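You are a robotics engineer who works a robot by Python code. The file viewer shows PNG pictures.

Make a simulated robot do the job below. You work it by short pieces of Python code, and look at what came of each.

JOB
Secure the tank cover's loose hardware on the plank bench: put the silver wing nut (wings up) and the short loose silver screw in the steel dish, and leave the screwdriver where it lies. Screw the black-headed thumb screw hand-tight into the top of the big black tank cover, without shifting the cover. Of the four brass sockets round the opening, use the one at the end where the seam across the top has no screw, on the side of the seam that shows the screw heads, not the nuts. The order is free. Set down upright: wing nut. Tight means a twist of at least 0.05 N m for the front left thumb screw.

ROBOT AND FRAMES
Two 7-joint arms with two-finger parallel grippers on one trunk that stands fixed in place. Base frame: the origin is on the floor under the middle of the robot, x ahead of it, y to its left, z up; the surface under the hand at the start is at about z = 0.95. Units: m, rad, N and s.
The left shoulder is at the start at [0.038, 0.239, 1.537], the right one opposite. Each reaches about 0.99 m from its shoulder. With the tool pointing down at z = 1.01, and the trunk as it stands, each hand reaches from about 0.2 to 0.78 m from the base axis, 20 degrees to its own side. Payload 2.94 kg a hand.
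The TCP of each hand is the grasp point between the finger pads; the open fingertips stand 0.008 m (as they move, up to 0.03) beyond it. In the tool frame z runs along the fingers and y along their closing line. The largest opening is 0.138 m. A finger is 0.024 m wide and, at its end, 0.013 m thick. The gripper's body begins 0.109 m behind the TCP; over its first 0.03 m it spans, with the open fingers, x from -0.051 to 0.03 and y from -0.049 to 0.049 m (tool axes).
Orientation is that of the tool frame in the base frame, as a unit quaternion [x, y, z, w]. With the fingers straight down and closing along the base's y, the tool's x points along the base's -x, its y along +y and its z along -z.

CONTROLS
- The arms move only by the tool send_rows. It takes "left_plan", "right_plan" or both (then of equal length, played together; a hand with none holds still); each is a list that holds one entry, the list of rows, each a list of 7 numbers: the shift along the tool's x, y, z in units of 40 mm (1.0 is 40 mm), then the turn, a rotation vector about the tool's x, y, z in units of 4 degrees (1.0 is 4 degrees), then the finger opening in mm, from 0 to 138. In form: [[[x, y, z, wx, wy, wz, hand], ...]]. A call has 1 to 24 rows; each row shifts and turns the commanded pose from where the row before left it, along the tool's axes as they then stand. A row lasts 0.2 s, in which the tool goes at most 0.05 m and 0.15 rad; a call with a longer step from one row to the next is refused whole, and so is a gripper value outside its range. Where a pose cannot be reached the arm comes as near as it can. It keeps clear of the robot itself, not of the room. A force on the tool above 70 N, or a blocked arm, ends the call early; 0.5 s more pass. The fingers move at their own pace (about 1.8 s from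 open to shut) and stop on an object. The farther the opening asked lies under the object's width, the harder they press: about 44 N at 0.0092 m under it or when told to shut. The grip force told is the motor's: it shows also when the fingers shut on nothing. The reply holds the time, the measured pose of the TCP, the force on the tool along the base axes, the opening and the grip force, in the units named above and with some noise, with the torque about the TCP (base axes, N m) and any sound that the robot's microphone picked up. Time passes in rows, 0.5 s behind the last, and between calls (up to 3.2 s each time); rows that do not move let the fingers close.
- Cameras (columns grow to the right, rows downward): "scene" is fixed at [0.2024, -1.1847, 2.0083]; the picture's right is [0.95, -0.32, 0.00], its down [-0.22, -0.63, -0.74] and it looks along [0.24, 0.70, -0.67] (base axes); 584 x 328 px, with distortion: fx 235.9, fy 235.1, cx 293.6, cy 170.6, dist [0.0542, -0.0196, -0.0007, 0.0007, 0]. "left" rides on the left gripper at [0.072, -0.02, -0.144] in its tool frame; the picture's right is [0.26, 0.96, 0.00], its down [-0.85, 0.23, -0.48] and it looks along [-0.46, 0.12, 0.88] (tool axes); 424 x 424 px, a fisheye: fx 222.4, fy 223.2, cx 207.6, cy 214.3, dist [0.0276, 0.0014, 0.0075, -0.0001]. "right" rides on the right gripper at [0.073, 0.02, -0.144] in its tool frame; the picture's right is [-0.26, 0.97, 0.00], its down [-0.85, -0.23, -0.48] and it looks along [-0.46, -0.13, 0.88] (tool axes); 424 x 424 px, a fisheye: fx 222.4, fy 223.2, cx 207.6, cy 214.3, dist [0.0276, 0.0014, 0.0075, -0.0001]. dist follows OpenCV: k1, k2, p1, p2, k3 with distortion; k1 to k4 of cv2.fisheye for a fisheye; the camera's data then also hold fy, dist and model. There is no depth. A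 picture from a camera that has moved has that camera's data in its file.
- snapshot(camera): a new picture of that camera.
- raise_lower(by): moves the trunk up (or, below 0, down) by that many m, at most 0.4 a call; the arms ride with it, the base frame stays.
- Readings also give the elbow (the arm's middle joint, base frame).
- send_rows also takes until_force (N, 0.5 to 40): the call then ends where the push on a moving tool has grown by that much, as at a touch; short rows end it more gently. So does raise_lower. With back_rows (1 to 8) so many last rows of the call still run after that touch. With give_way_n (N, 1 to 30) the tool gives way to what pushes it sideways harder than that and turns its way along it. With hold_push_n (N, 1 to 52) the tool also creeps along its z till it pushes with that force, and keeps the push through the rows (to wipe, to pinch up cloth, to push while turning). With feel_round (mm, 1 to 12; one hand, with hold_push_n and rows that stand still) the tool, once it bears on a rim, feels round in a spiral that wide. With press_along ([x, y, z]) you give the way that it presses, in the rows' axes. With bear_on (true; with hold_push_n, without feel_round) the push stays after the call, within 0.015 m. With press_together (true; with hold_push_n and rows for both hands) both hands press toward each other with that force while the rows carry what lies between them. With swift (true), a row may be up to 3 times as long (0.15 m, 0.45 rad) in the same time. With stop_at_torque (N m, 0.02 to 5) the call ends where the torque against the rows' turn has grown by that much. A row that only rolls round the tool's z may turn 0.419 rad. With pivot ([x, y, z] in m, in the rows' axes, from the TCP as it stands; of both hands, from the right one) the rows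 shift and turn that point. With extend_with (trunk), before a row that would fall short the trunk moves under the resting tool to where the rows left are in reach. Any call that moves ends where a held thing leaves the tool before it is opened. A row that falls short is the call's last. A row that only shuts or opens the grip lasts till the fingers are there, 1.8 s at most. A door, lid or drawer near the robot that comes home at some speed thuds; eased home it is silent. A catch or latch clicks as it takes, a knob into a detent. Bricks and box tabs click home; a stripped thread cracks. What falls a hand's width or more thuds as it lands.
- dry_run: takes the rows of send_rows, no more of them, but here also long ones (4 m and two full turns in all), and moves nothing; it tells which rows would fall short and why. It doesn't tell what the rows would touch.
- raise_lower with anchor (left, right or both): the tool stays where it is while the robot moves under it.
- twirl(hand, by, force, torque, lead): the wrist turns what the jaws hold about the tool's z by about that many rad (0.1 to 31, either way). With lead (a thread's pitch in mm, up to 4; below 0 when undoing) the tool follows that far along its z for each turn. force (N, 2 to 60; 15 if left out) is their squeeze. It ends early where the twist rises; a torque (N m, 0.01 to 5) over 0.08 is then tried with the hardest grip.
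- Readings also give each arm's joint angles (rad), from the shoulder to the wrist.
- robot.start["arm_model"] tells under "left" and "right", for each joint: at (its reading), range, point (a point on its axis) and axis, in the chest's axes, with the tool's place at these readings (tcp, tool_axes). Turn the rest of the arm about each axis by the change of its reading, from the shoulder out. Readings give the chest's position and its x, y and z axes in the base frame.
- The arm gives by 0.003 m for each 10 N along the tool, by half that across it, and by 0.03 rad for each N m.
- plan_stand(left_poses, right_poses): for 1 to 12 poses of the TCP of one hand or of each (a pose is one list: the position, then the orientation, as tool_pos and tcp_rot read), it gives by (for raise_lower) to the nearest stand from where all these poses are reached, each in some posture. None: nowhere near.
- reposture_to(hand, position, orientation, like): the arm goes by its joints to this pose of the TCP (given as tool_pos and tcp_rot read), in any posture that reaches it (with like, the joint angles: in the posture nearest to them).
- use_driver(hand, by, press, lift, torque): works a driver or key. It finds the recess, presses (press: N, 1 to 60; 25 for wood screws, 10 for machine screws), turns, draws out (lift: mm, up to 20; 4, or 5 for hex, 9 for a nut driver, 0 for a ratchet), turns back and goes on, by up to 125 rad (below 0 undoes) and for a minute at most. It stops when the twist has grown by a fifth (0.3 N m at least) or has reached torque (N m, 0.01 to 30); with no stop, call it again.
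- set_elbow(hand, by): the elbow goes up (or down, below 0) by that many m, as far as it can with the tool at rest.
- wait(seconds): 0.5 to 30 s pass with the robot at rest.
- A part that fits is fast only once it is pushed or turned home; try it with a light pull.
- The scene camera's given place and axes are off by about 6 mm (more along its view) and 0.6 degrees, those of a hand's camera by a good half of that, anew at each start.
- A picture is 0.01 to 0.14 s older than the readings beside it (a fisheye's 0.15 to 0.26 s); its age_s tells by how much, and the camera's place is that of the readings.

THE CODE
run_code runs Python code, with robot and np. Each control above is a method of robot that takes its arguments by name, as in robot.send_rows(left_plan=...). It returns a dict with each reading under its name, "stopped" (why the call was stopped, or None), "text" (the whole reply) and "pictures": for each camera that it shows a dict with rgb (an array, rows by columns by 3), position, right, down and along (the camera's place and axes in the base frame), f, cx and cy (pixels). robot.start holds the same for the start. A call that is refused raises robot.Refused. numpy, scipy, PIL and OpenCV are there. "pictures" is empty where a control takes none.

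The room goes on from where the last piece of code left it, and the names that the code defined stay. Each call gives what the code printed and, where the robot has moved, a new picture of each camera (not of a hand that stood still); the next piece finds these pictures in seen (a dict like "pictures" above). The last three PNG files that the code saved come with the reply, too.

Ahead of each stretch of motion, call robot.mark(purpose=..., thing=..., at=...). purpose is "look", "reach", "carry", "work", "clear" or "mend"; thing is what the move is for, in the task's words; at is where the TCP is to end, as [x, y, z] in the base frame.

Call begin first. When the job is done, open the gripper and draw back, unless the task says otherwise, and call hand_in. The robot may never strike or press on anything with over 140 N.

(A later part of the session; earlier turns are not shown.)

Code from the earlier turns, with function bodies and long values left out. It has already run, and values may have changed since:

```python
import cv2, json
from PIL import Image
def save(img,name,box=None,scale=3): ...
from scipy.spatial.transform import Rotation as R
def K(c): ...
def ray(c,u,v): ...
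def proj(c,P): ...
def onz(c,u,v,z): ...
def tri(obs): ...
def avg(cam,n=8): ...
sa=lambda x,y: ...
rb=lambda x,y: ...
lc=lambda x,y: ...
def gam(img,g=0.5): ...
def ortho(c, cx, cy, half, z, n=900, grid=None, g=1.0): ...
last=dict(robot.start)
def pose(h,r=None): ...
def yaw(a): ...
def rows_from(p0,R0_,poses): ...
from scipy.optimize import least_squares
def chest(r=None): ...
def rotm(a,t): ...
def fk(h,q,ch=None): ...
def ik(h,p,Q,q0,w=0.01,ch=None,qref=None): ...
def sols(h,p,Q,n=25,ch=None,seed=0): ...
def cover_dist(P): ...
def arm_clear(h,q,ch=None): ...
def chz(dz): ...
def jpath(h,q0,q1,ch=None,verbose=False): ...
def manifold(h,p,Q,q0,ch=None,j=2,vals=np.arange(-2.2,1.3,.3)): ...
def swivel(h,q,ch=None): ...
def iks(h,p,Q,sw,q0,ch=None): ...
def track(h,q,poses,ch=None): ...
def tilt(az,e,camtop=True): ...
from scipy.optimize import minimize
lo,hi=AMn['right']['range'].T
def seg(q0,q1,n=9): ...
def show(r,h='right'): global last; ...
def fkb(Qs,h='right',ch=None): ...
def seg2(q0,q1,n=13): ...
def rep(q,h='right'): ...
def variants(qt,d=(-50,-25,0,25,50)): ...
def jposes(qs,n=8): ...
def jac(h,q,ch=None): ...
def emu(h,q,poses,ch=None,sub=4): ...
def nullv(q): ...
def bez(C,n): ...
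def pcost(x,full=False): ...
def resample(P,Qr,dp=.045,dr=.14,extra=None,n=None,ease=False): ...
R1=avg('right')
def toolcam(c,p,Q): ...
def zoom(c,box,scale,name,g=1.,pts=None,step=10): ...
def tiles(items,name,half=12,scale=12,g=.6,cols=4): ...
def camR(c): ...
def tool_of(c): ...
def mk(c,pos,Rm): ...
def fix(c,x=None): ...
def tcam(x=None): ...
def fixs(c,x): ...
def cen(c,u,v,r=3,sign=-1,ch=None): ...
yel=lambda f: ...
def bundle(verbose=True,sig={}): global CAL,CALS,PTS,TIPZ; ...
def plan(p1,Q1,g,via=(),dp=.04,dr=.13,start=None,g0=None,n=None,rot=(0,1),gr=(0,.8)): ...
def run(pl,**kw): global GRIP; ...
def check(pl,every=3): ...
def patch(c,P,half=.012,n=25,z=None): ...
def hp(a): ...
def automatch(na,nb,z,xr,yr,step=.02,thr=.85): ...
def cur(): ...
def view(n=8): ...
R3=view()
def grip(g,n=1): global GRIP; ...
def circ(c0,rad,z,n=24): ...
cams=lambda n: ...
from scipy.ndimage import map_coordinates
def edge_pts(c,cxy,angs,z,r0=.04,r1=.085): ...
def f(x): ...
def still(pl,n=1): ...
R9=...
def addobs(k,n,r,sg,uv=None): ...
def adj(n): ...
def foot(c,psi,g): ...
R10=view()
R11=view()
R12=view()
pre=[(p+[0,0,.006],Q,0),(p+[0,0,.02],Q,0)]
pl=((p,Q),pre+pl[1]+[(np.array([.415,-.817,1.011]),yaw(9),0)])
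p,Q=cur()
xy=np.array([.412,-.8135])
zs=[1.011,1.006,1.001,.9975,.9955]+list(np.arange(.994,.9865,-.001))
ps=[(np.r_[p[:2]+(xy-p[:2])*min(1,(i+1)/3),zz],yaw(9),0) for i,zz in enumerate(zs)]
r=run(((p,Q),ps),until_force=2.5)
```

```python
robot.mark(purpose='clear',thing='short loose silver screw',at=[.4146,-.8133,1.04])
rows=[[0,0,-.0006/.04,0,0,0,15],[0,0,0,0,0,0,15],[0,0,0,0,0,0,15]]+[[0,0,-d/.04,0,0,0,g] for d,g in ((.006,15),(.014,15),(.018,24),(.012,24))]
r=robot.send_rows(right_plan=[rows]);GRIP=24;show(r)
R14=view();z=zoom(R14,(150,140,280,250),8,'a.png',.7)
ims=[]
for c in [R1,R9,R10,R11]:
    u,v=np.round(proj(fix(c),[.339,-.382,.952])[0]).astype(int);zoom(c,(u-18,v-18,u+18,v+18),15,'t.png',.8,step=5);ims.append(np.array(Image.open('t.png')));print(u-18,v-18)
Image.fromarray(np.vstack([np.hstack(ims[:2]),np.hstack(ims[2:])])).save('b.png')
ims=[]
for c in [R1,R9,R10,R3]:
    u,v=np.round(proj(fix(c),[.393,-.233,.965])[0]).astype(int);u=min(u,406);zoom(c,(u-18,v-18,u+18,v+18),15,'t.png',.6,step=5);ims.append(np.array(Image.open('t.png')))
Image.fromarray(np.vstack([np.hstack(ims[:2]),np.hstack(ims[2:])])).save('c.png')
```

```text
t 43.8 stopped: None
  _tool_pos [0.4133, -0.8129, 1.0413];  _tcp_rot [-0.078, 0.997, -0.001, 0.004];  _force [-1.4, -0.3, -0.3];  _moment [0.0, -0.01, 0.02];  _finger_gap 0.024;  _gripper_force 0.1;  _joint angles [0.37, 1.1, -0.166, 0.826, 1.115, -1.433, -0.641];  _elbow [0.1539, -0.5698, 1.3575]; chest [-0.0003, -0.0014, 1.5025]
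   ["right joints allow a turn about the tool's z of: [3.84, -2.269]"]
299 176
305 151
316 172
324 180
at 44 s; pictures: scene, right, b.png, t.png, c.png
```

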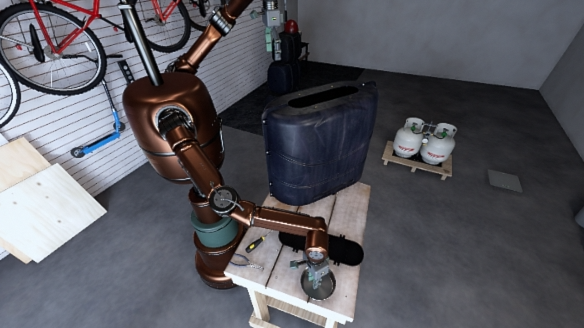

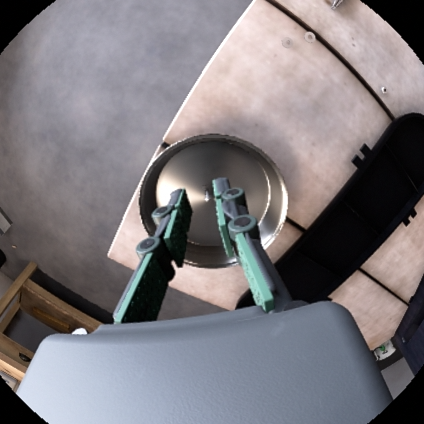

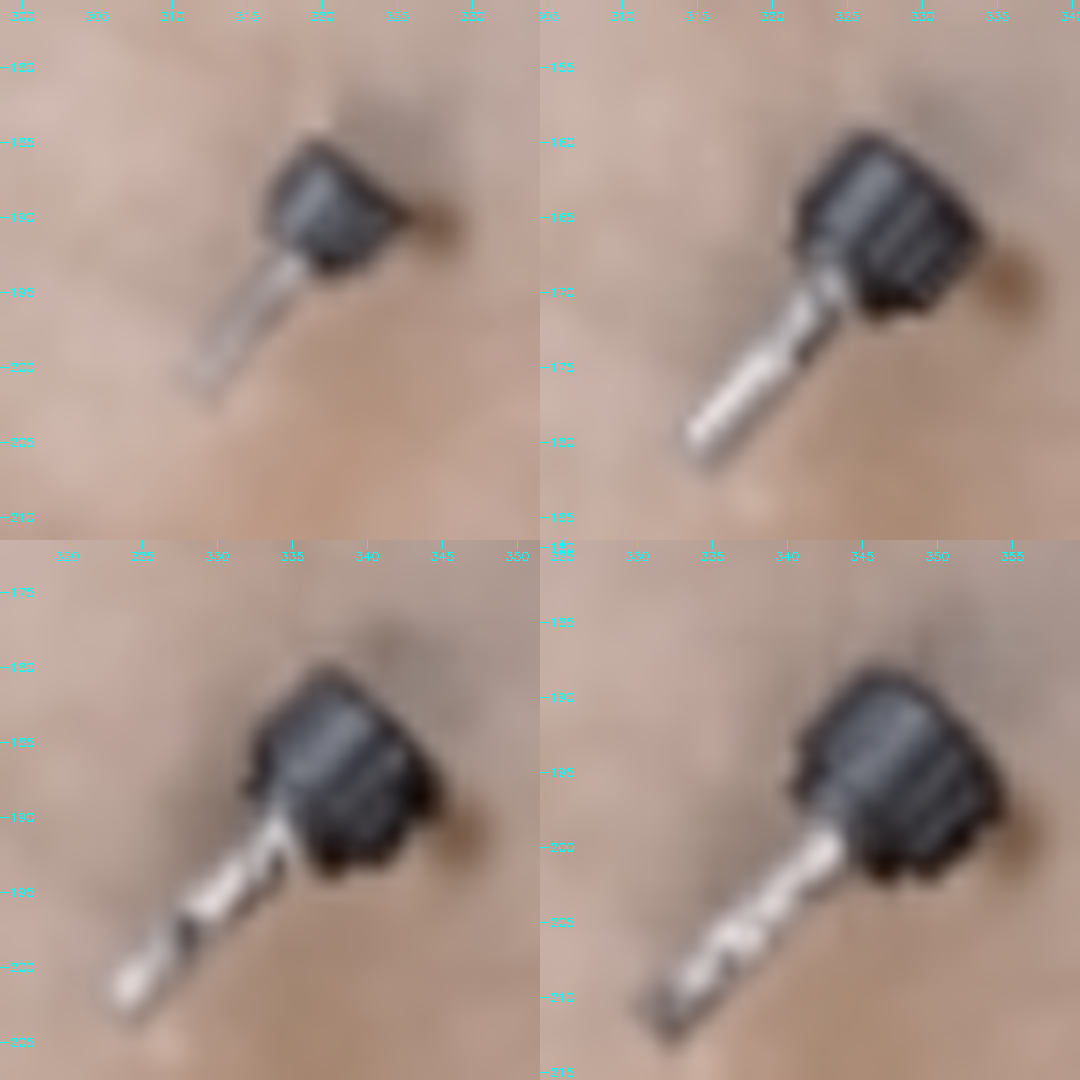

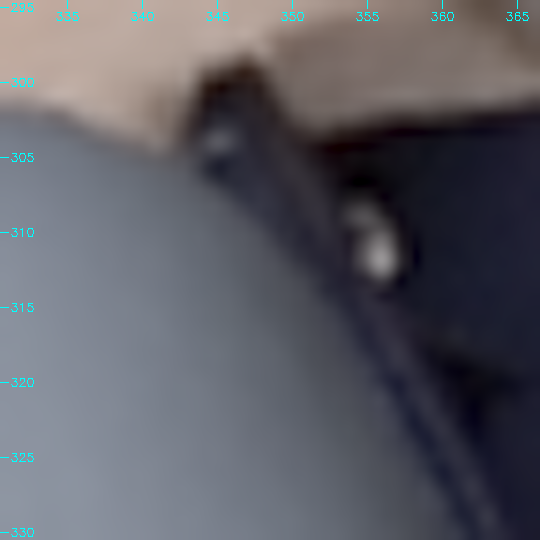

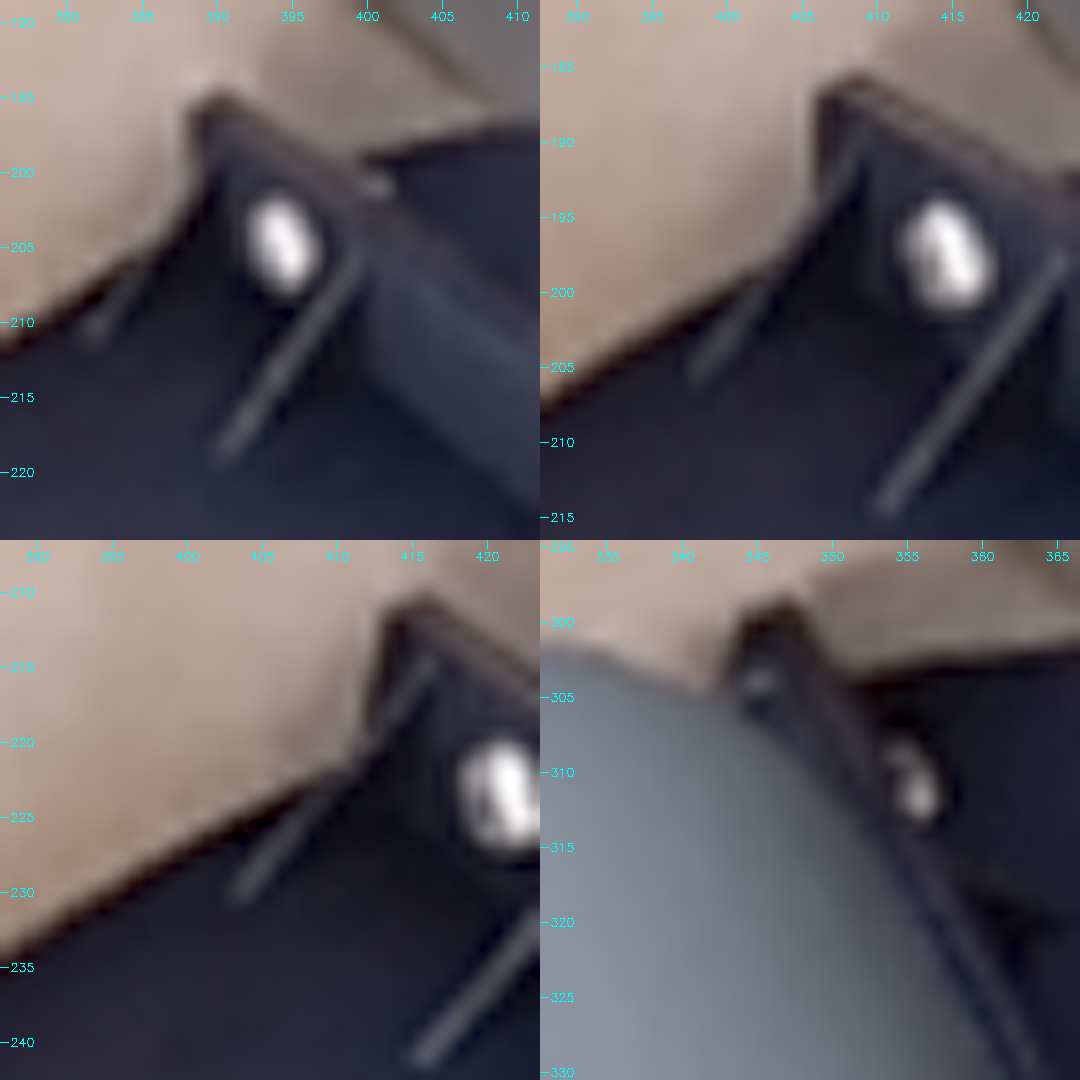

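```python
from scipy.spatial import ConvexHull
def cyl_pts(p0,ax,l0,l1,r0,r1=None,n=24):
    r1=r0 if r1 is None else r1
    e1=np.cross(ax,[.3,.5,.8]);e1/=np.linalg.norm(e1);e2=np.cross(ax,e1);a=np.linspace(0,2*np.pi,n,endpoint=False)[:,None];ring=np.cos(a)*e1+np.sin(a)*e2
    return np.vstack([p0+ax*l0+r0*ring,p0+ax*l1+r1*ring])
def sdist(uv,pts):
    h=ConvexHull(uv);return (pts@h.equations[:,:2].T+h.equations[:,2]).max(1)
def axv(az,el): return np.array([np.cos(az)*np.cos(el),np.sin(az)*np.cos(el),-np.sin(el)])
def contour(c,u,v,tipuv):
    f_=c['f32'];g=f_[...,0];out=[];a0=np.arctan2(tipuv[1]-v,tipuv[0]-u)
    for a in a0+np.radians(np.arange(28,333,8)):
        rr=np.linspace(2,10,81);val=map_coordinates(g,[v+rr*np.sin(a),u+rr*np.cos(a)],order=1)
        i0=np.argmin(val[:60]);thr=(val[i0]+val[min(80,i0+25)])/2;i=i0+np.argmax(val[i0:]>thr);out.append([u+rr[i]*np.cos(a),v+rr[i]*np.sin(a)])
    return np.array(out)
tz=lambda x0,y0,a,b:(x0+(a%540+.5)/15-.5,y0+(b%540+.5)/15-.5)
TS=[(fix(R9),tz(305,151,888,225),tz(305,151,692,450)),(fix(R10),tz(316,172,345,775),tz(316,172,118,1008)),(fix(R11),tz(324,180,897,780),tz(324,180,655,1028))]
TS=[(c,contour(c,*h,t),np.array(t)) for c,h,t in TS]
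def f(x):
    p0=x[:3];ax=axv(x[3],x[4]);res=[]
    for i,(c,ct,t) in enumerate(TS):
        sh_=x[9+2*i:11+2*i]
        res+=[sdist(proj(c,cyl_pts(p0,ax,0,x[5],x[6],x[7]))+sh_,ct)/.3,(proj(c,p0+ax*x[8])[0]+sh_-t)/.3,sh_/.7]
    res.append([((p0+ax*x[8])[2]-.002-.9487)/.0003,((p0+ax*x[5])[2]-x[7]*np.cos(x[4])-.9487)/.0005])
    return np.concatenate(res)
s=least_squares(f,np.r_[.331,-.375,.956,-.8,.2,.008,.006,.006,.026,np.zeros(6)],x_scale=np.r_[[.001]*3,.05,.05,[.001]*4,[1]*6],loss='soft_l1');x=s.x
print(x[:3],np.degrees(x[3:5]),x[5:9]*1000,x[9:],s.cost);TH=x.copy()
def overlay(c,polys,u,v,half=18,scale=15,g=.8):
    u,v=int(round(u)),int(round(v));zoom(c,(u-half,v-half,u+half,v+half),scale,'/tmp/t.png',g,step=5);im=np.array(Image.open('/tmp/t.png'))
    for uv in polys:
        h=uv[ConvexHull(uv).vertices];cv2.polylines(im,[np.round((h-[u-half,v-half]+.5)*scale-.5).astype(np.int32)],True,(255,0,0),1)
    return im
ax=axv(*x[3:5])
Image.fromarray(np.hstack([overlay(c,[proj(c,cyl_pts(x[:3],ax,0,x[5],x[6],x[7]))+x[9+2*i:11+2*i],proj(c,cyl_pts(x[:3],ax,x[5],x[8],.002))+x[9+2*i:11+2*i]],*proj(c,x[:3]+ax*.012)[0],scale=12) for i,(c,ct,t) in enumerate(TS)])).save('b.png')
```

```text
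[ 0.3314 -0.3765  0.9564] [-35.1699  12.1306] [ 8.0019  6.2984  6.2907 27.0567] [ 0.1511  0.1498 -0.3883 -0.4548  0.2583  0.2857] 161.17758335403252
at 44 s; pictures: t.png, b.png
```

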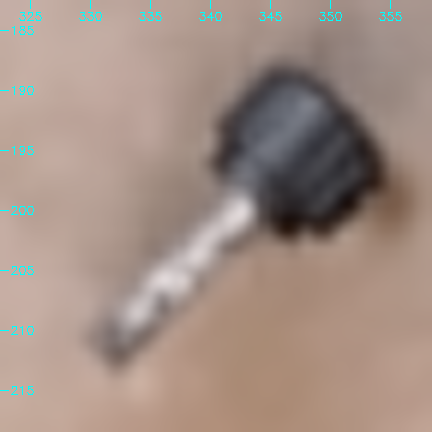

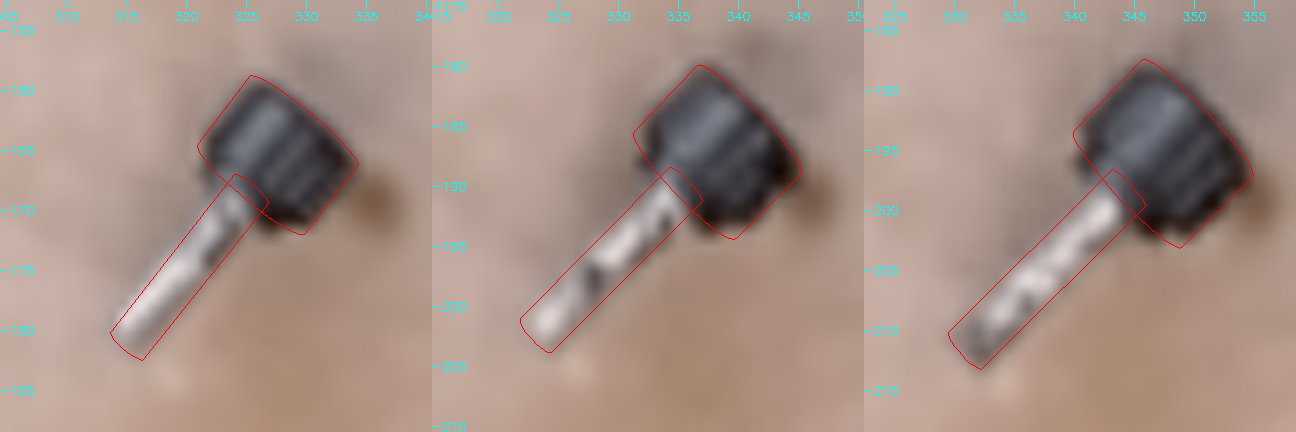

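```python
def box(x,y,z): return np.array([[a,b,c] for a in x for b in y for c in z])
HAND=np.vstack([box((-.012,.012),(-.026,.026),(.03,)),box((-.016,.016),(-.034,.034),(0,)),box((-.018,.018),(-.045,.045),(-.045,)),box((-.051,.03),(-.049,.049),(-.109,-.18)),box((.06,.10),(0,.045),(-.13,-.18)),box((-.06,.06),(-.06,.06),(-.22,-.31))])
EN=np.array([.794,-.607]);EP=np.array([.06,-.608])
def hand_clear(p,Q):
    W=p+Q.apply(HAND);over=(W[:,:2]-EP)@EN
    return cover_dist(W).min().round(3),np.maximum(W[:,2]-.949,-over).min().round(4)
AZ,EL=-36.,13.
Qg=tilt(AZ,EL);hc=TH[:3]+axv(np.radians(AZ),np.radians(12))*.0035
def grasp_pose(hc,Qg,zl=.9497,d=.0038):
    X,Y,Z=Qg.as_matrix().T
    xo=(hc[2]-zl+d*Z[2])/X[2]-.012
    return hc-X*xo-Z*(.03-d),xo
pg,xo=grasp_pose(hc,Qg);print(pg,xo,hand_clear(pg,Qg))
ppre=pg-Qg.apply([0,0,.028])+[0,0,.008]
p,Q=cur()
pl=plan(ppre,Qg,24,via=[[.36,-.62,1.12],[.29,-.36,1.07]],dp=.035,dr=.125,rot=(.05,.96))
check(pl,2)
print([hand_clear(a,b) for a,b,g in pl[1]][::2])
print(robot.dry_run(right_plan=[rows_from(p,Q,pl[1][::-1][::2][::-1]+[(pg,Qg,24)])])['text'])
```

```text
[ 0.3147 -0.3644  0.9681] -0.006718976909489047 (np.float64(0.075), np.float64(0.0007))
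1 [ 0.401 -0.769  1.057] [ 0.14  1.14 -0.07  1.24  1.1  -1.49 -0.44] 0.0 0.012 [ 0.09 -0.59  1.35] 0.356
3 [ 0.386 -0.715  1.07 ] [-0.04  1.15 -0.06  1.62  0.95 -1.53 -0.32] 0.0 0.001 [ 0.04 -0.59  1.35] 0.309
5 [ 0.371 -0.661  1.078] [-0.13  1.15 -0.13  1.89  0.75 -1.59 -0.26] 0.0 0.004 [ 0.02 -0.59  1.34] 0.23
7 [ 0.357 -0.607  1.081] [-0.15  1.12 -0.26  2.09  0.52 -1.69 -0.24] 0.0 0.009 [ 0.01 -0.58  1.33] 0.168
9 [ 0.343 -0.555  1.079] [-0.14  1.07 -0.46  2.21  0.25 -1.79 -0.28] 0.0 0.013 [ 0.01 -0.57  1.31] 0.131
11 [ 0.33  -0.506  1.073] [-0.11  1.01 -0.69  2.26 -0.03 -1.89 -0.35] 0.0 0.015 [ 0.01 -0.56  1.29] 0.126
13 [ 0.318 -0.461  1.064] [-0.06  0.95 -0.93  2.23 -0.3  -1.96 -0.44] 0.0 0.013 [ 0.02 -0.54  1.26] 0.139
15 [ 0.309 -0.422  1.051] [-0.04  0.88 -1.12  2.15 -0.53 -1.99 -0.55] 0.0 0.013 [ 0.02 -0.52  1.24] 0.144
17 [ 0.301 -0.39   1.035] [-0.    0.85 -1.29  2.05 -0.7  -1.98 -0.65] 0.0 0.01 [ 0.03 -0.51  1.23] 0.154
19 [ 0.295 -0.366  1.016] [ 0.04  0.83 -1.44  1.93 -0.82 -1.96 -0.73] 0.0 0.01 [ 0.04 -0.5   1.23] 0.167
21 [ 0.293 -0.352  0.995] [ 0.07  0.82 -1.57  1.81 -0.92 -1.91 -0.8 ] 0.0 0.01 [ 0.05 -0.5   1.23] 0.18
22 [ 0.293 -0.348  0.982] [ 0.08  0.8  -1.58  1.76 -0.92 -1.9  -0.79] 0.0 0.002 [ 0.05 -0.5   1.22] 0.18
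23 every row is in reach
[(np.float64(0.354), np.float64(0.0687)), (np.float64(0.262), np.float64(0.082)), (np.float64(0.173), np.float64(0.0889)), (np.float64(0.111), np.float64(0.0918)), (np.float64(0.065), np.float64(0.0913)), (np.float64(0.032), np.float64(0.0878)), (np.float64(0.049), np.float64(0.0816)), (np.float64(0.075), np.float64(0.0731)), (np.float64(0.09), np.float64(0.0624)), (np.float64(0.094), np.float64(0.0496)), (np.float64(0.091), np.float64(0.0349)), (np.float64(0.084), np.float64(0.015))]
every row is in reach
at 44 s; pictures: scene
```

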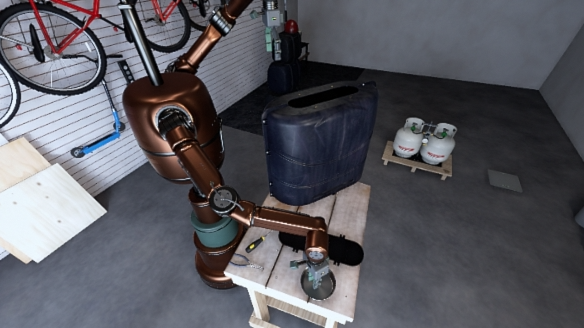

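```python
def optpath(q0,pT,QT,x0,cl_hand=.08,zmin=1.0,n=19,wj=None,it=250):
    QTm=QT.as_matrix();CH=chest();nc=len(x0)
    def pc(x,full=False):
        Qs=bez([q0,*x.reshape(nc,7)],n)
        big=(Qs[:,None,:]+np.vstack([np.zeros(7),1e-5*np.eye(7)])[None]).reshape(-1,7)
        P,Rm,pts=fkb(big,ch=CH);P=P.reshape(n,8,3);Rm=Rm.reshape(n,8,3,3);pts=pts[::8]
        dR=Rm[:,1:]@Rm[:,:1].transpose(0,1,3,2)
        J=np.concatenate([(P[:,1:]-P[:,:1]),np.stack([dR[...,2,1],dR[...,0,2],dR[...,1,0]],-1)],-1).transpose(0,2,1)/1e-5
        N=np.linalg.svd(J)[2][:,-1];dq=np.gradient(Qs,axis=0);nv=(np.einsum('ni,ni->n',N,dq)**2).sum()*n
        P=P[:,0];Rm=Rm[:,0];W=P[:,None]+np.einsum('nij,kj->nki',Rm,HAND)
        turn=np.arccos(np.clip((np.einsum('nij,nij->n',Rm[1:],Rm[:-1])-1)/2,-1,1)).sum();L=np.linalg.norm(np.diff(P,axis=0),axis=1).sum()
        ch_=cover_dist(W.reshape(-1,3)).reshape(n,-1).min(1);ca=cover_dist(np.vstack([pts[:,3],pts[:,4],(pts[:,4]+pts[:,5])/2,pts[:,5]]))
        dend=np.minimum(np.linalg.norm((P-P[0])[:,:2],axis=1),np.linalg.norm((P-pT)[:,:2],axis=1))
        zlow=W[:,:8,2].min(1);zreq=np.minimum(zmin,.945+dend*.8)
        lim=(np.maximum(0,lo+.2-Qs[2:])**2+np.maximum(0,Qs[2:]-hi+.2)**2).sum()
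        AP=np.vstack([pts[:,3],pts[:,4],pts[:,5],pts[:,6]]);tr=np.hypot(np.maximum(0,np.hypot(AP[:,0],AP[:,1])-.19),np.maximum(0,np.abs(AP[:,2]-1.43)-.23))
        c=L+.15*turn+3*nv+300*(np.maximum(0,np.minimum(cl_hand,.02+dend*.5)-ch_)[1:-1]**2).sum()+200*(np.maximum(0,.16-ca)**2).sum()+50*lim+3000*((P[-1]-pT)**2).sum()+100*((Rm[-1]-QTm)**2).sum()+500*(np.maximum(0,zreq-zlow)**2).sum()+200*(np.maximum(0,.13-tr)**2).sum()
        return np.round([c,L,turn,nv,ch_.min(),ca.min(),tr.min()],3) if full else c
    s_=minimize(pc,np.ravel(x0),method='L-BFGS-B',options=dict(maxiter=it,eps=1e-5,maxfun=60000));print(pc(s_.x,True))
    Qs=bez([q0,*s_.x.reshape(nc,7)],201);P,Rm,_=fkb(Qs,ch=CH);return Qs,P,R.from_matrix(Rm)
def to_plan(Qs,P,Qr,pT,QT,g,start=None,dp=.04,dr=.135):
    p,Q=start or cur();s_=np.linspace(0,1,len(P))[:,None]
    P=P+(p-P[0])*(1-s_)+(pT-P[-1])*s_;Qr=R.from_rotvec((Q*Qr[0].inv()).as_rotvec()*(1-s_)+(QT*Qr[-1].inv()).as_rotvec()*s_)*Qr
    ps=resample(P,Qr,dp,dr,extra=np.abs(np.diff(Qs,axis=0)).max(1)/.22,ease=True)
    return (p,Q),[(a,b,g) for a,b in ps]
q0=np.array(last['right_joint angles']);qT=np.array([-.2,.65,-1.2,1.7,-1.1,-1.6,-1.])
Qs,P,Qr=optpath(q0,ppre,Qg,[q0+[-.6,0,0,1.3,0,0,0],(q0+qT)/2+[-.3,0,0,1,0,0,0],qT])
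plT=to_plan(Qs,P,Qr,ppre,Qg,26);check(plT,2)
print([tuple(map(float,hand_clear(a,b))) for a,b,g in plT[1]][::2])
```

```text
[0.884 0.494 2.58  0.001 0.08  0.169 0.144]
1 [ 0.411 -0.808  1.041] [ 0.21  1.12 -0.12  1.07  1.06 -1.37 -0.65] 0.0 0.003 [ 0.11 -0.58  1.35] 0.354
3 [ 0.403 -0.789  1.043] [ 0.05  1.13 -0.11  1.34  0.93 -1.34 -0.67] 0.0 0.001 [ 0.06 -0.59  1.34] 0.358
5 [ 0.392 -0.761  1.043] [-0.06  1.14 -0.15  1.55  0.76 -1.34 -0.68] 0.0 0.003 [ 0.04 -0.59  1.34] 0.317
7 [ 0.38  -0.727  1.042] [-0.13  1.14 -0.23  1.72  0.56 -1.37 -0.69] 0.0 0.005 [ 0.01 -0.59  1.34] 0.263
9 [ 0.369 -0.688  1.043] [-0.18  1.13 -0.34  1.87  0.32 -1.43 -0.71] 0.0 0.008 [-0.   -0.58  1.33] 0.214
11 [ 0.36  -0.641  1.045] [-0.2   1.11 -0.49  1.98  0.04 -1.5  -0.73] 0.0 0.011 [-0.01 -0.58  1.32] 0.179
13 [ 0.35  -0.582  1.047] [-0.2   1.07 -0.68  2.04 -0.28 -1.59 -0.75] 0.0 0.015 [-0.02 -0.57  1.31] 0.169
15 [ 0.335 -0.51   1.043] [-0.18  1.   -0.92  2.02 -0.61 -1.68 -0.79] 0.0 0.018 [-0.02 -0.55  1.28] 0.174
17 [ 0.317 -0.435  1.025] [-0.14  0.9  -1.14  1.93 -0.87 -1.73 -0.83] 0.0 0.018 [-0.02 -0.53  1.25] 0.167
19 [ 0.298 -0.365  0.992] [-0.11  0.8  -1.31  1.79 -1.05 -1.74 -0.88] 0.0 0.02 [-0.01 -0.5   1.22] 0.176
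20 [ 0.293 -0.348  0.982] [-0.1   0.77 -1.34  1.74 -1.08 -1.75 -0.89] 0.0 0.003 [-0.01 -0.49  1.21] 0.18
21 every row is in reach
[(0.357, 0.0606), (0.305, 0.059), (0.252, 0.0574), (0.207, 0.0553), (0.154, 0.0547), (0.096, 0.0572), (0.08, 0.0629), (0.101, 0.0675), (0.114, 0.0615), (0.102, 0.0399), (0.084, 0.015)]
at 44 s; pictures: scene
```

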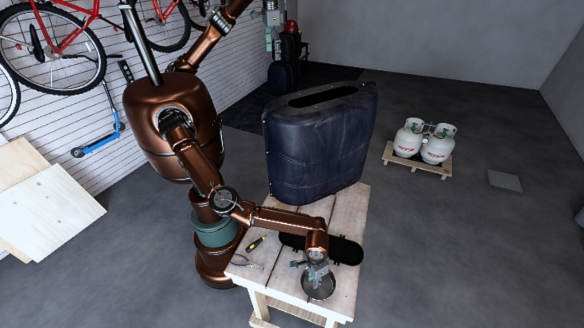

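```python
s_=np.linspace(0,1,len(P));P2=P+np.outer(.022*np.sin(np.pi*s_)**.6,[0,0,1]);P2[-1]=P[-1]
ppre2=ppre+[0,0,.003]
plT=to_plan(Qs,P2,Qr,ppre2,Qg,26,dp=.036)
print(len(plT[1]),[float(hand_clear(a,b)[1]) for a,b,g in plT[1]])
robot.mark(purpose='reach',thing='black-headed thumb screw',at=[float(v) for v in pg])
if check(plT,30):
    run(still(plT,min(2,24-len(plT[1]))))
    R15=view();c=fix(R15);ax=axv(*TH[3:5])
    Image.fromarray(overlay(c,[proj(c,cyl_pts(TH[:3],ax,0,TH[5],TH[6])),proj(c,cyl_pts(TH[:3],ax,TH[5],TH[8],.002))],*proj(c,TH[:3]+ax*.012)[0],half=35,scale=14)).save('a.png')
```

```text
22 [0.0656, 0.0687, 0.0716, 0.0734, 0.0745, 0.075, 0.0755, 0.076, 0.0769, 0.0783, 0.0804, 0.083, 0.0858, 0.0882, 0.0891, 0.0871, 0.0818, 0.0732, 0.0602, 0.0466, 0.0289, 0.018]
21 [ 0.293 -0.348  0.985] [-0.09  0.77 -1.36  1.75 -1.07 -1.76 -0.89] 0.0 0.002 [-0.01 -0.49  1.21] 0.18
22 every row is in reach
t 48.8 stopped: None
  _tool_pos [0.2924, -0.348, 0.987];  _tcp_rot [0.745, -0.244, 0.59, 0.192];  _force [-0.6, -0.1, -0.1];  _moment [0.0, 0.01, -0.02];  _finger_gap 0.0267;  _gripper_force 0.0;  _joint angles [-0.106, 0.775, -1.332, 1.759, -1.08, -1.747, -0.897];  _elbow [-0.0098, -0.488, 1.2121]; chest [-0.0003, -0.0009, 1.5022]
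   ["right joints allow a turn about the tool's z of: [4.014, -2.269]"]
  now [ 0.2925 -0.3484  0.9873] off [-0.1748 -0.078   1.8499] mm [ 0.27  0.12 -0.14] deg
at 49 s; pictures: scene, right, t.png, a.png
```

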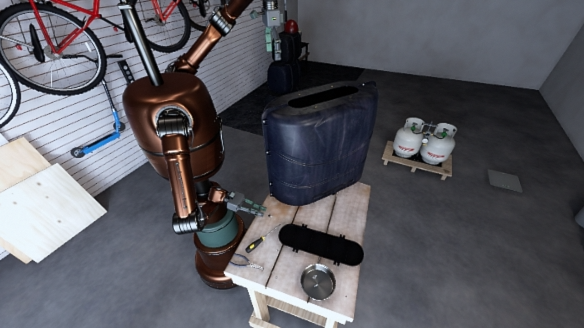

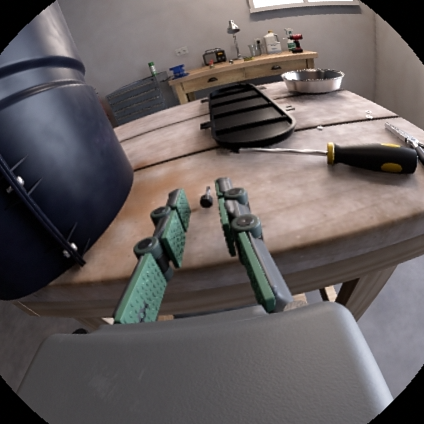

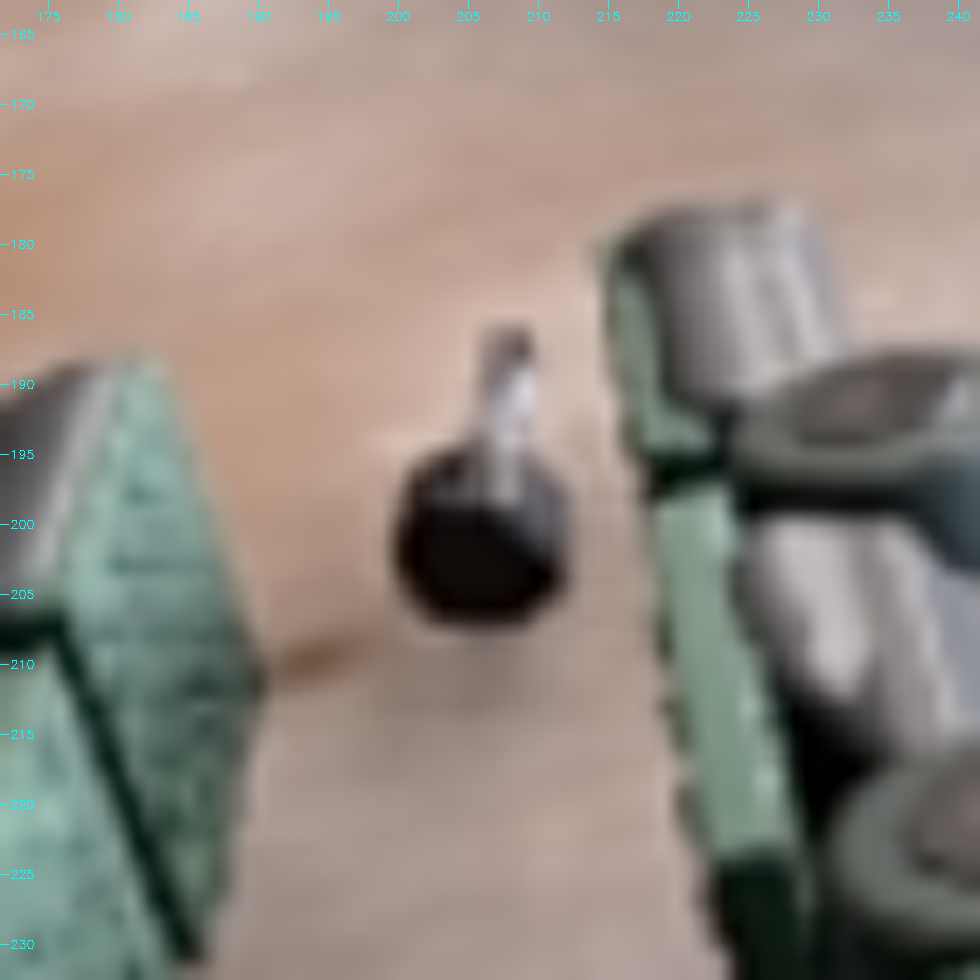

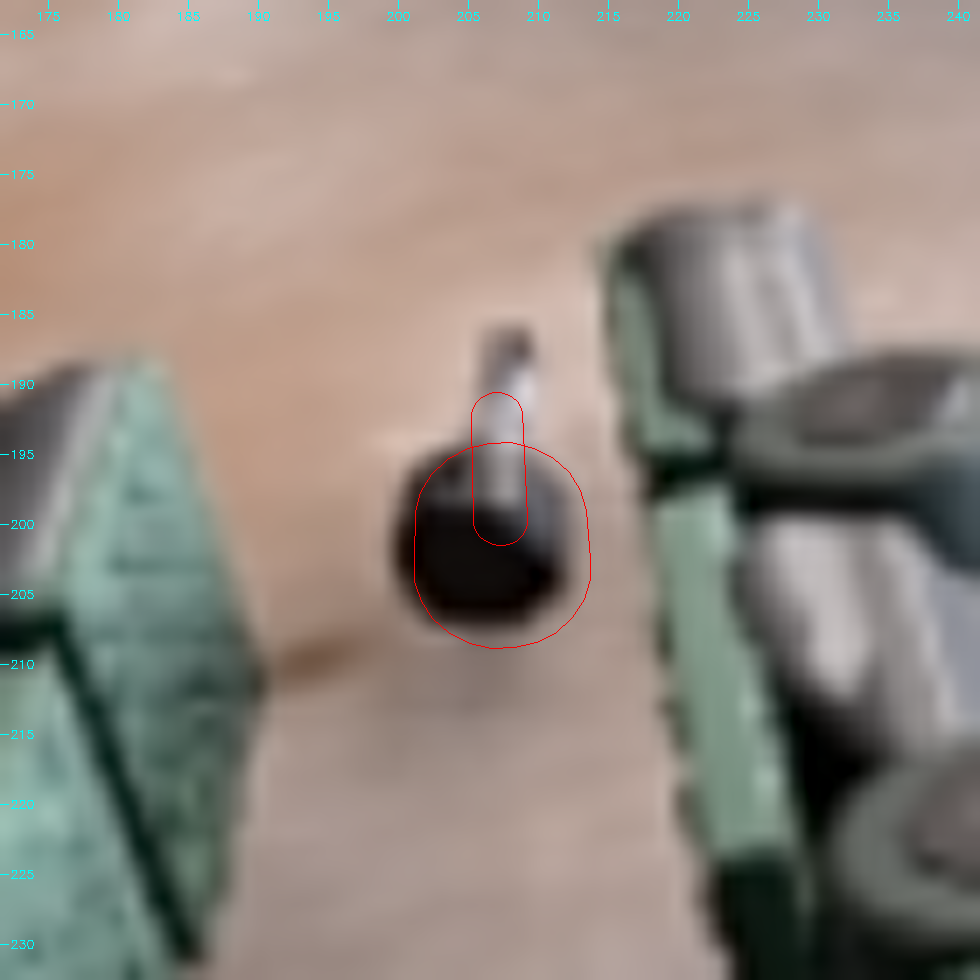

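```python
c15=fix(R15)
def contour2(c,u,v,angs,r0=3,r1=10):
    g=c['f32'][...,0];out=[]
    for a in np.radians(angs):
        rr=np.linspace(r0,r1,71);val=map_coordinates(g,[v+rr*np.sin(a),u+rr*np.cos(a)],order=1)
        i0=np.argmin(val[:50]);thr=(val[i0]+val[-10:].mean())/2;i=i0+np.argmax(val[i0:]>thr);out.append([u+rr[i]*np.cos(a),v+rr[i]*np.sin(a)])
    return np.array(out)
TS4=TS+[(c15,contour2(R15,206,201.2,range(-35,245,8),3,8.5),np.array([207.8,187.4]))]
def f(x):
    p0=x[:3];ax=axv(x[3],x[4]);res=[]
    for i,(c,ct,t) in enumerate(TS4):
        sh_=x[10+2*i:12+2*i]
        d=np.minimum(sdist(proj(c,cyl_pts(p0,ax,0,x[5],x[6]))+sh_,ct),sdist(proj(c,cyl_pts(p0,ax,x[5],x[5]+x[9],x[7]))+sh_,ct))
        res+=[d/.5,(proj(c,p0+ax*x[8])[0]+sh_-t)/.3,sh_/.6]
    return np.concatenate(res)
s=least_squares(f,np.r_[.331,-.375,.955,-.75,0,.007,.006,.004,.026,.002,np.zeros(8)],x_scale=np.r_[[.001]*3,.05,.05,[.001]*5,[1]*8],loss='soft_l1');x=s.x
sd=np.sqrt(np.diag(np.linalg.inv(s.jac.T@s.jac)))
print(x[:3],np.degrees(x[3:5]),np.degrees(sd[3:5]),x[5:10]*1000,x[10:],s.cost);TH=x.copy();ax=axv(*x[3:5])
def tpolys(c,p0,ax,sh_=0): return [proj(c,cyl_pts(p0,ax,0,TH[5],TH[6]))+sh_,proj(c,cyl_pts(p0,ax,TH[5],TH[5]+TH[9],TH[7]))+sh_,proj(c,cyl_pts(p0,ax,TH[5]+TH[9],TH[8],.002))+sh_]
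ims=[overlay(c,tpolys(c,x[:3],ax,x[10+2*i:12+2*i]),*proj(c,x[:3]+ax*.012)[0],scale=14) for i,(c,ct,t) in enumerate(TS4)]
Image.fromarray(np.vstack([np.hstack(ims[:2]),np.hstack(ims[2:])])).save('b.png')
zoom(R15,(0,155,105,275),8,'c.png',.6)
z=zoom(R15,(110,170,300,330),6,'a.png',.7)
```

```text
[ 0.3316 -0.3763  0.9565] [-43.9586   0.8796] [0.9041 1.1397] [ 7.3475  6.2115  4.7812 26.2347  2.1966] [ 0.0961 -0.1358 -0.4939 -0.7278  0.0107  0.0172 -1.4207 -0.2556] 70.52782581666774
at 49 s; pictures: b.png, c.png, a.png
```

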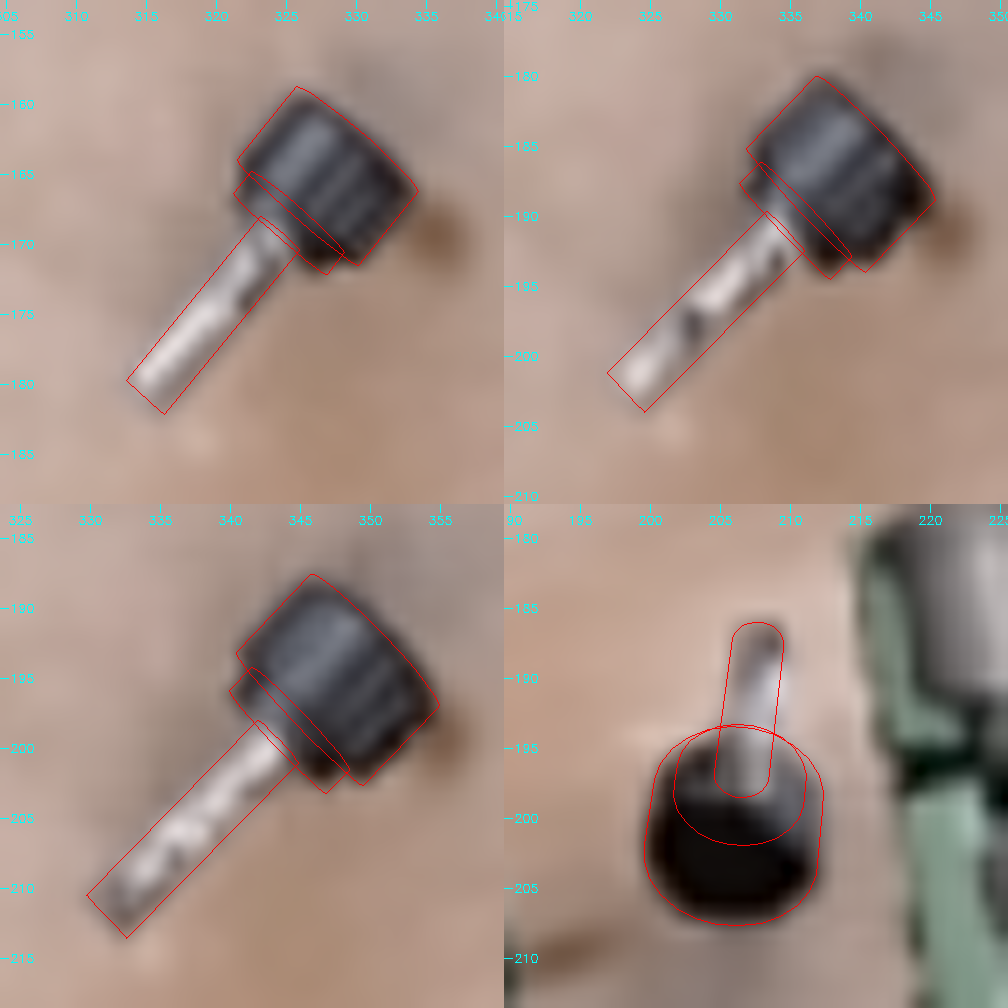

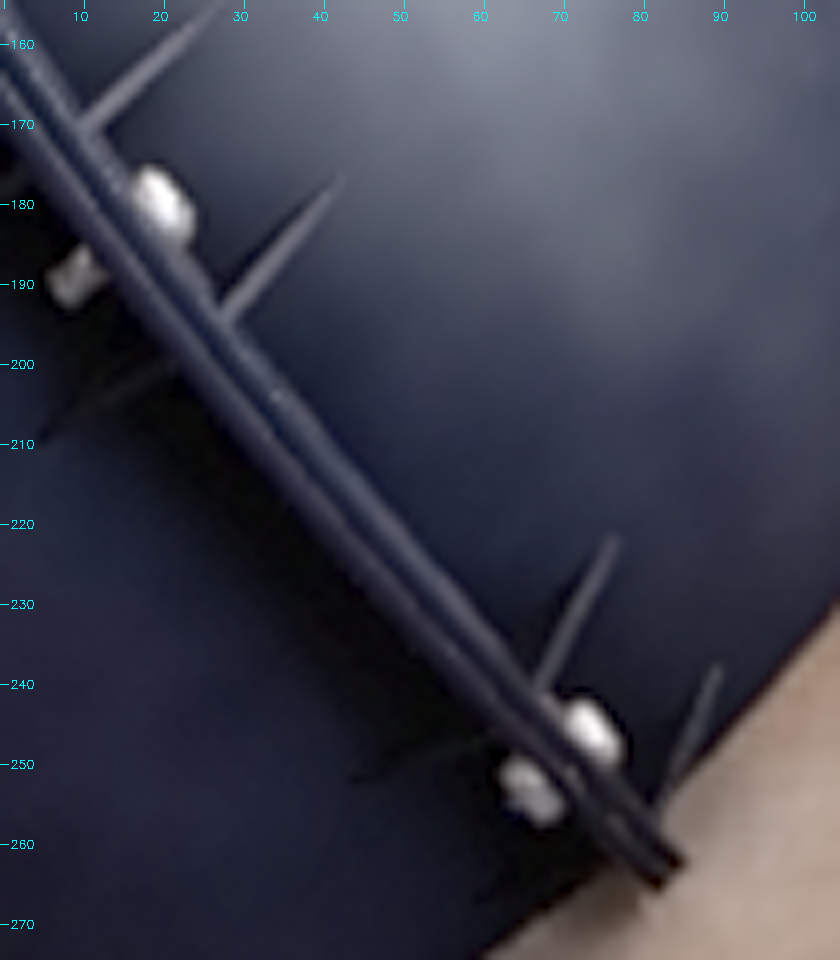

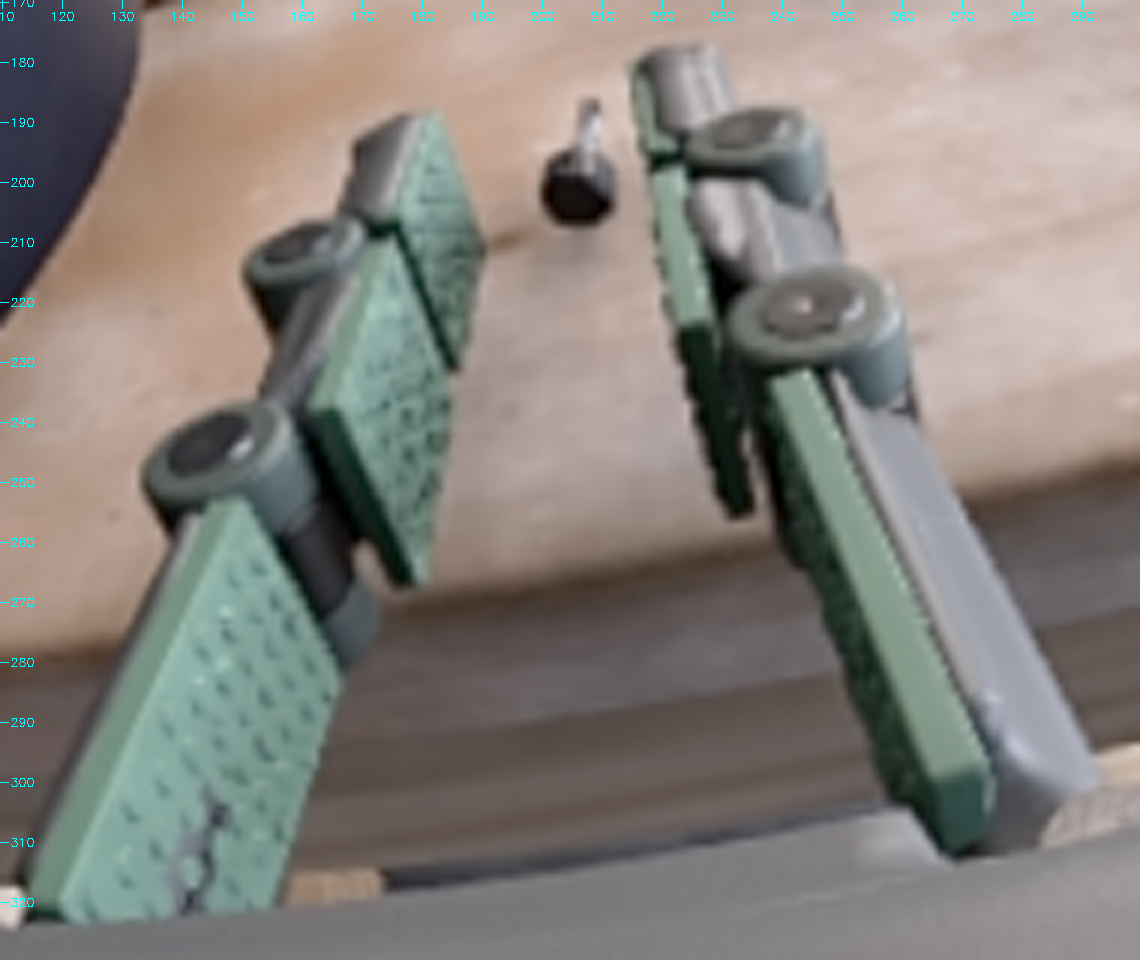

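```python
tc=tcam()
def sym(a,b):
    s=least_squares(lambda x:np.r_[proj(tc,[x[0],-x[1],x[2]])[0]-a,proj(tc,x)[0]-b],[.012,.02,0],x_scale=.001);return s.x*1000,s.fun.round(2)
print('knuckle1',sym(z(300,250),z(752,135)));print('knuckle2',sym(z(216,448),z(811,312)))
print('pad corner',sym(z(440,113),z(626,64)),sym(z(396,222),z(648,157)),sym(z(333,411),z(680,330)))
p,Q=cur()
for EL in [4,7,10]:
    Qg=tilt(-44,EL);hc=TH[:3]+axv(np.radians(-44),0)*.0037
    pg,xo=grasp_pose(hc,Qg,zl=.951)
    print(EL,pg,xo,hand_clear(pg,Qg),emu('right',last['right_joint angles'],[(pg,Qg)])[0][0].round(2),robot.dry_run(right_plan=[rows_from(p,Q,[(pg,Qg,24)])])['text'])
print([((onz(c15,*z(a,b),.95)[:2]-EP)@EN).round(4) for a,b in [(20,645),(550,585),(1100,460)]])
```

```text
knuckle1 (array([10.6854, 28.0409, -3.6568]), array([-0.03, -0.12,  0.03,  0.11]))
knuckle2 (array([ 10.188 ,  29.0514, -43.4278]), array([-0.01, -0.05,  0.01,  0.05]))
pad corner (array([10.5415, 13.7288, 31.1855]), array([-0.01, -0.04,  0.01,  0.04])) (array([10.6328, 15.65  , -2.568 ]), array([-0.03, -0.13,  0.03,  0.12])) (array([ 10.0254,  17.0794, -41.0619]), array([-0.03, -0.12,  0.03,  0.12]))
4 [ 0.3158 -0.3611  0.9651] -0.006703164324200913 (np.float64(0.074), np.float64(0.0001)) [-0.05  0.63 -1.29  1.49 -1.08 -1.84 -0.82] every row is in reach
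7 [ 0.3161 -0.3614  0.9666] -0.006875901803469097 (np.float64(0.073), np.float64(0.0017)) [-0.05  0.65 -1.28  1.55 -1.05 -1.82 -0.84] every row is in reach
10 [ 0.3165 -0.3618  0.968 ] -0.007035432691863055 (np.float64(0.073), np.float64(0.002)) [-0.06  0.67 -1.27  1.61 -1.02 -1.8  -0.87] every row is in reach
[np.float64(0.0092), np.float64(0.0053), np.float64(0.0067)]
at 49 s; pictures: scene
```

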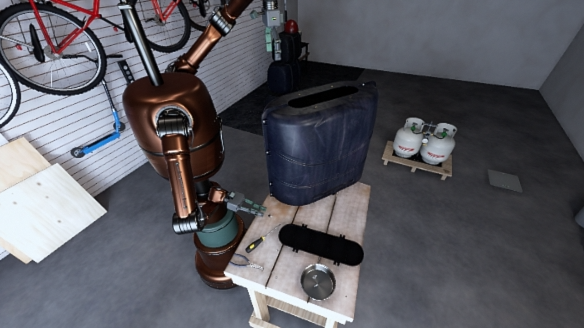

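```python
HAND=np.vstack([box((-.012,.012),(-.026,.026),(.03,)),box((-.012,.012),(-.036,.036),(0,)),box((-.013,.013),(-.04,.04),(-.045,)),box((-.051,.03),(-.049,.049),(-.109,-.18)),box((.06,.10),(0,.045),(-.13,-.18)),box((-.06,.06),(-.06,.06),(-.22,-.31))])
p0=onz(c15,*(proj(c15,TH[:3])[0]+TH[16:18]),.9563);print(p0)
Qg=tilt(-44,2);hc=p0+axv(np.radians(-44),0)*.0037
pg,xo=grasp_pose(hc,Qg,zl=.9505,d=.0042);print(pg,xo)
p,Q=cur()
pl=plan(pg+[0,0,.0035],Qg,26,via=[pg-Qg.apply([0,0,.02])+[0,0,.007]],dp=.008,dr=.05,rot=(0,.7))
print([float(hand_clear(a,b)[1]) for a,b,g in pl[1]])
if check(pl):
    run(still(pl));R16=view();c16=fix(R16)
    Image.fromarray(overlay(c16,tpolys(c16,p0,ax),200,200,half=35,scale=14)).save('a.png')
```

```text
[ 0.3335 -0.3759  0.9563]
[ 0.3177 -0.3607  0.9635] -0.0063431318749321485
[0.0182, 0.0154, 0.013, 0.011, 0.0095, 0.0083, 0.0058, 0.005]
2 [ 0.3   -0.349  0.978] [-0.08  0.69 -1.32  1.63 -1.1  -1.81 -0.87] 0.0 0.004 [-0.   -0.46  1.19] 0.169
5 [ 0.31  -0.354  0.97 ] [-0.05  0.61 -1.3   1.47 -1.11 -1.88 -0.82] 0.0 0.003 [ 0.01 -0.44  1.18] 0.154
7 [ 0.318 -0.361  0.967] [-0.04  0.61 -1.29  1.45 -1.1  -1.86 -0.81] 0.0 0.001 [ 0.01 -0.44  1.18] 0.148
8 every row is in reach
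t 50.7 stopped: None
  _tool_pos [0.3179, -0.3612, 0.9668];  _tcp_rot [0.668, -0.268, 0.644, 0.26];  _force [-0.3, 0.5, 0.2];  _moment [-0.01, 0.01, -0.04];  _finger_gap 0.0267;  _gripper_force 0.0;  _joint angles [-0.152, 0.557, -1.107, 1.436, -1.251, -1.73, -0.857];  _elbow [-0.026, -0.4223, 1.1728]; chest [-0.0003, -0.0009, 1.5023]
   ["right joints allow a turn about the tool's z of: [3.84, -2.269]"]
  now [ 0.3182 -0.3614  0.9663] off [ 0.4817 -0.7176 -0.7381] mm [-0.13  0.06  0.16] deg
at 51 s; pictures: scene, right, t.png, a.png
```

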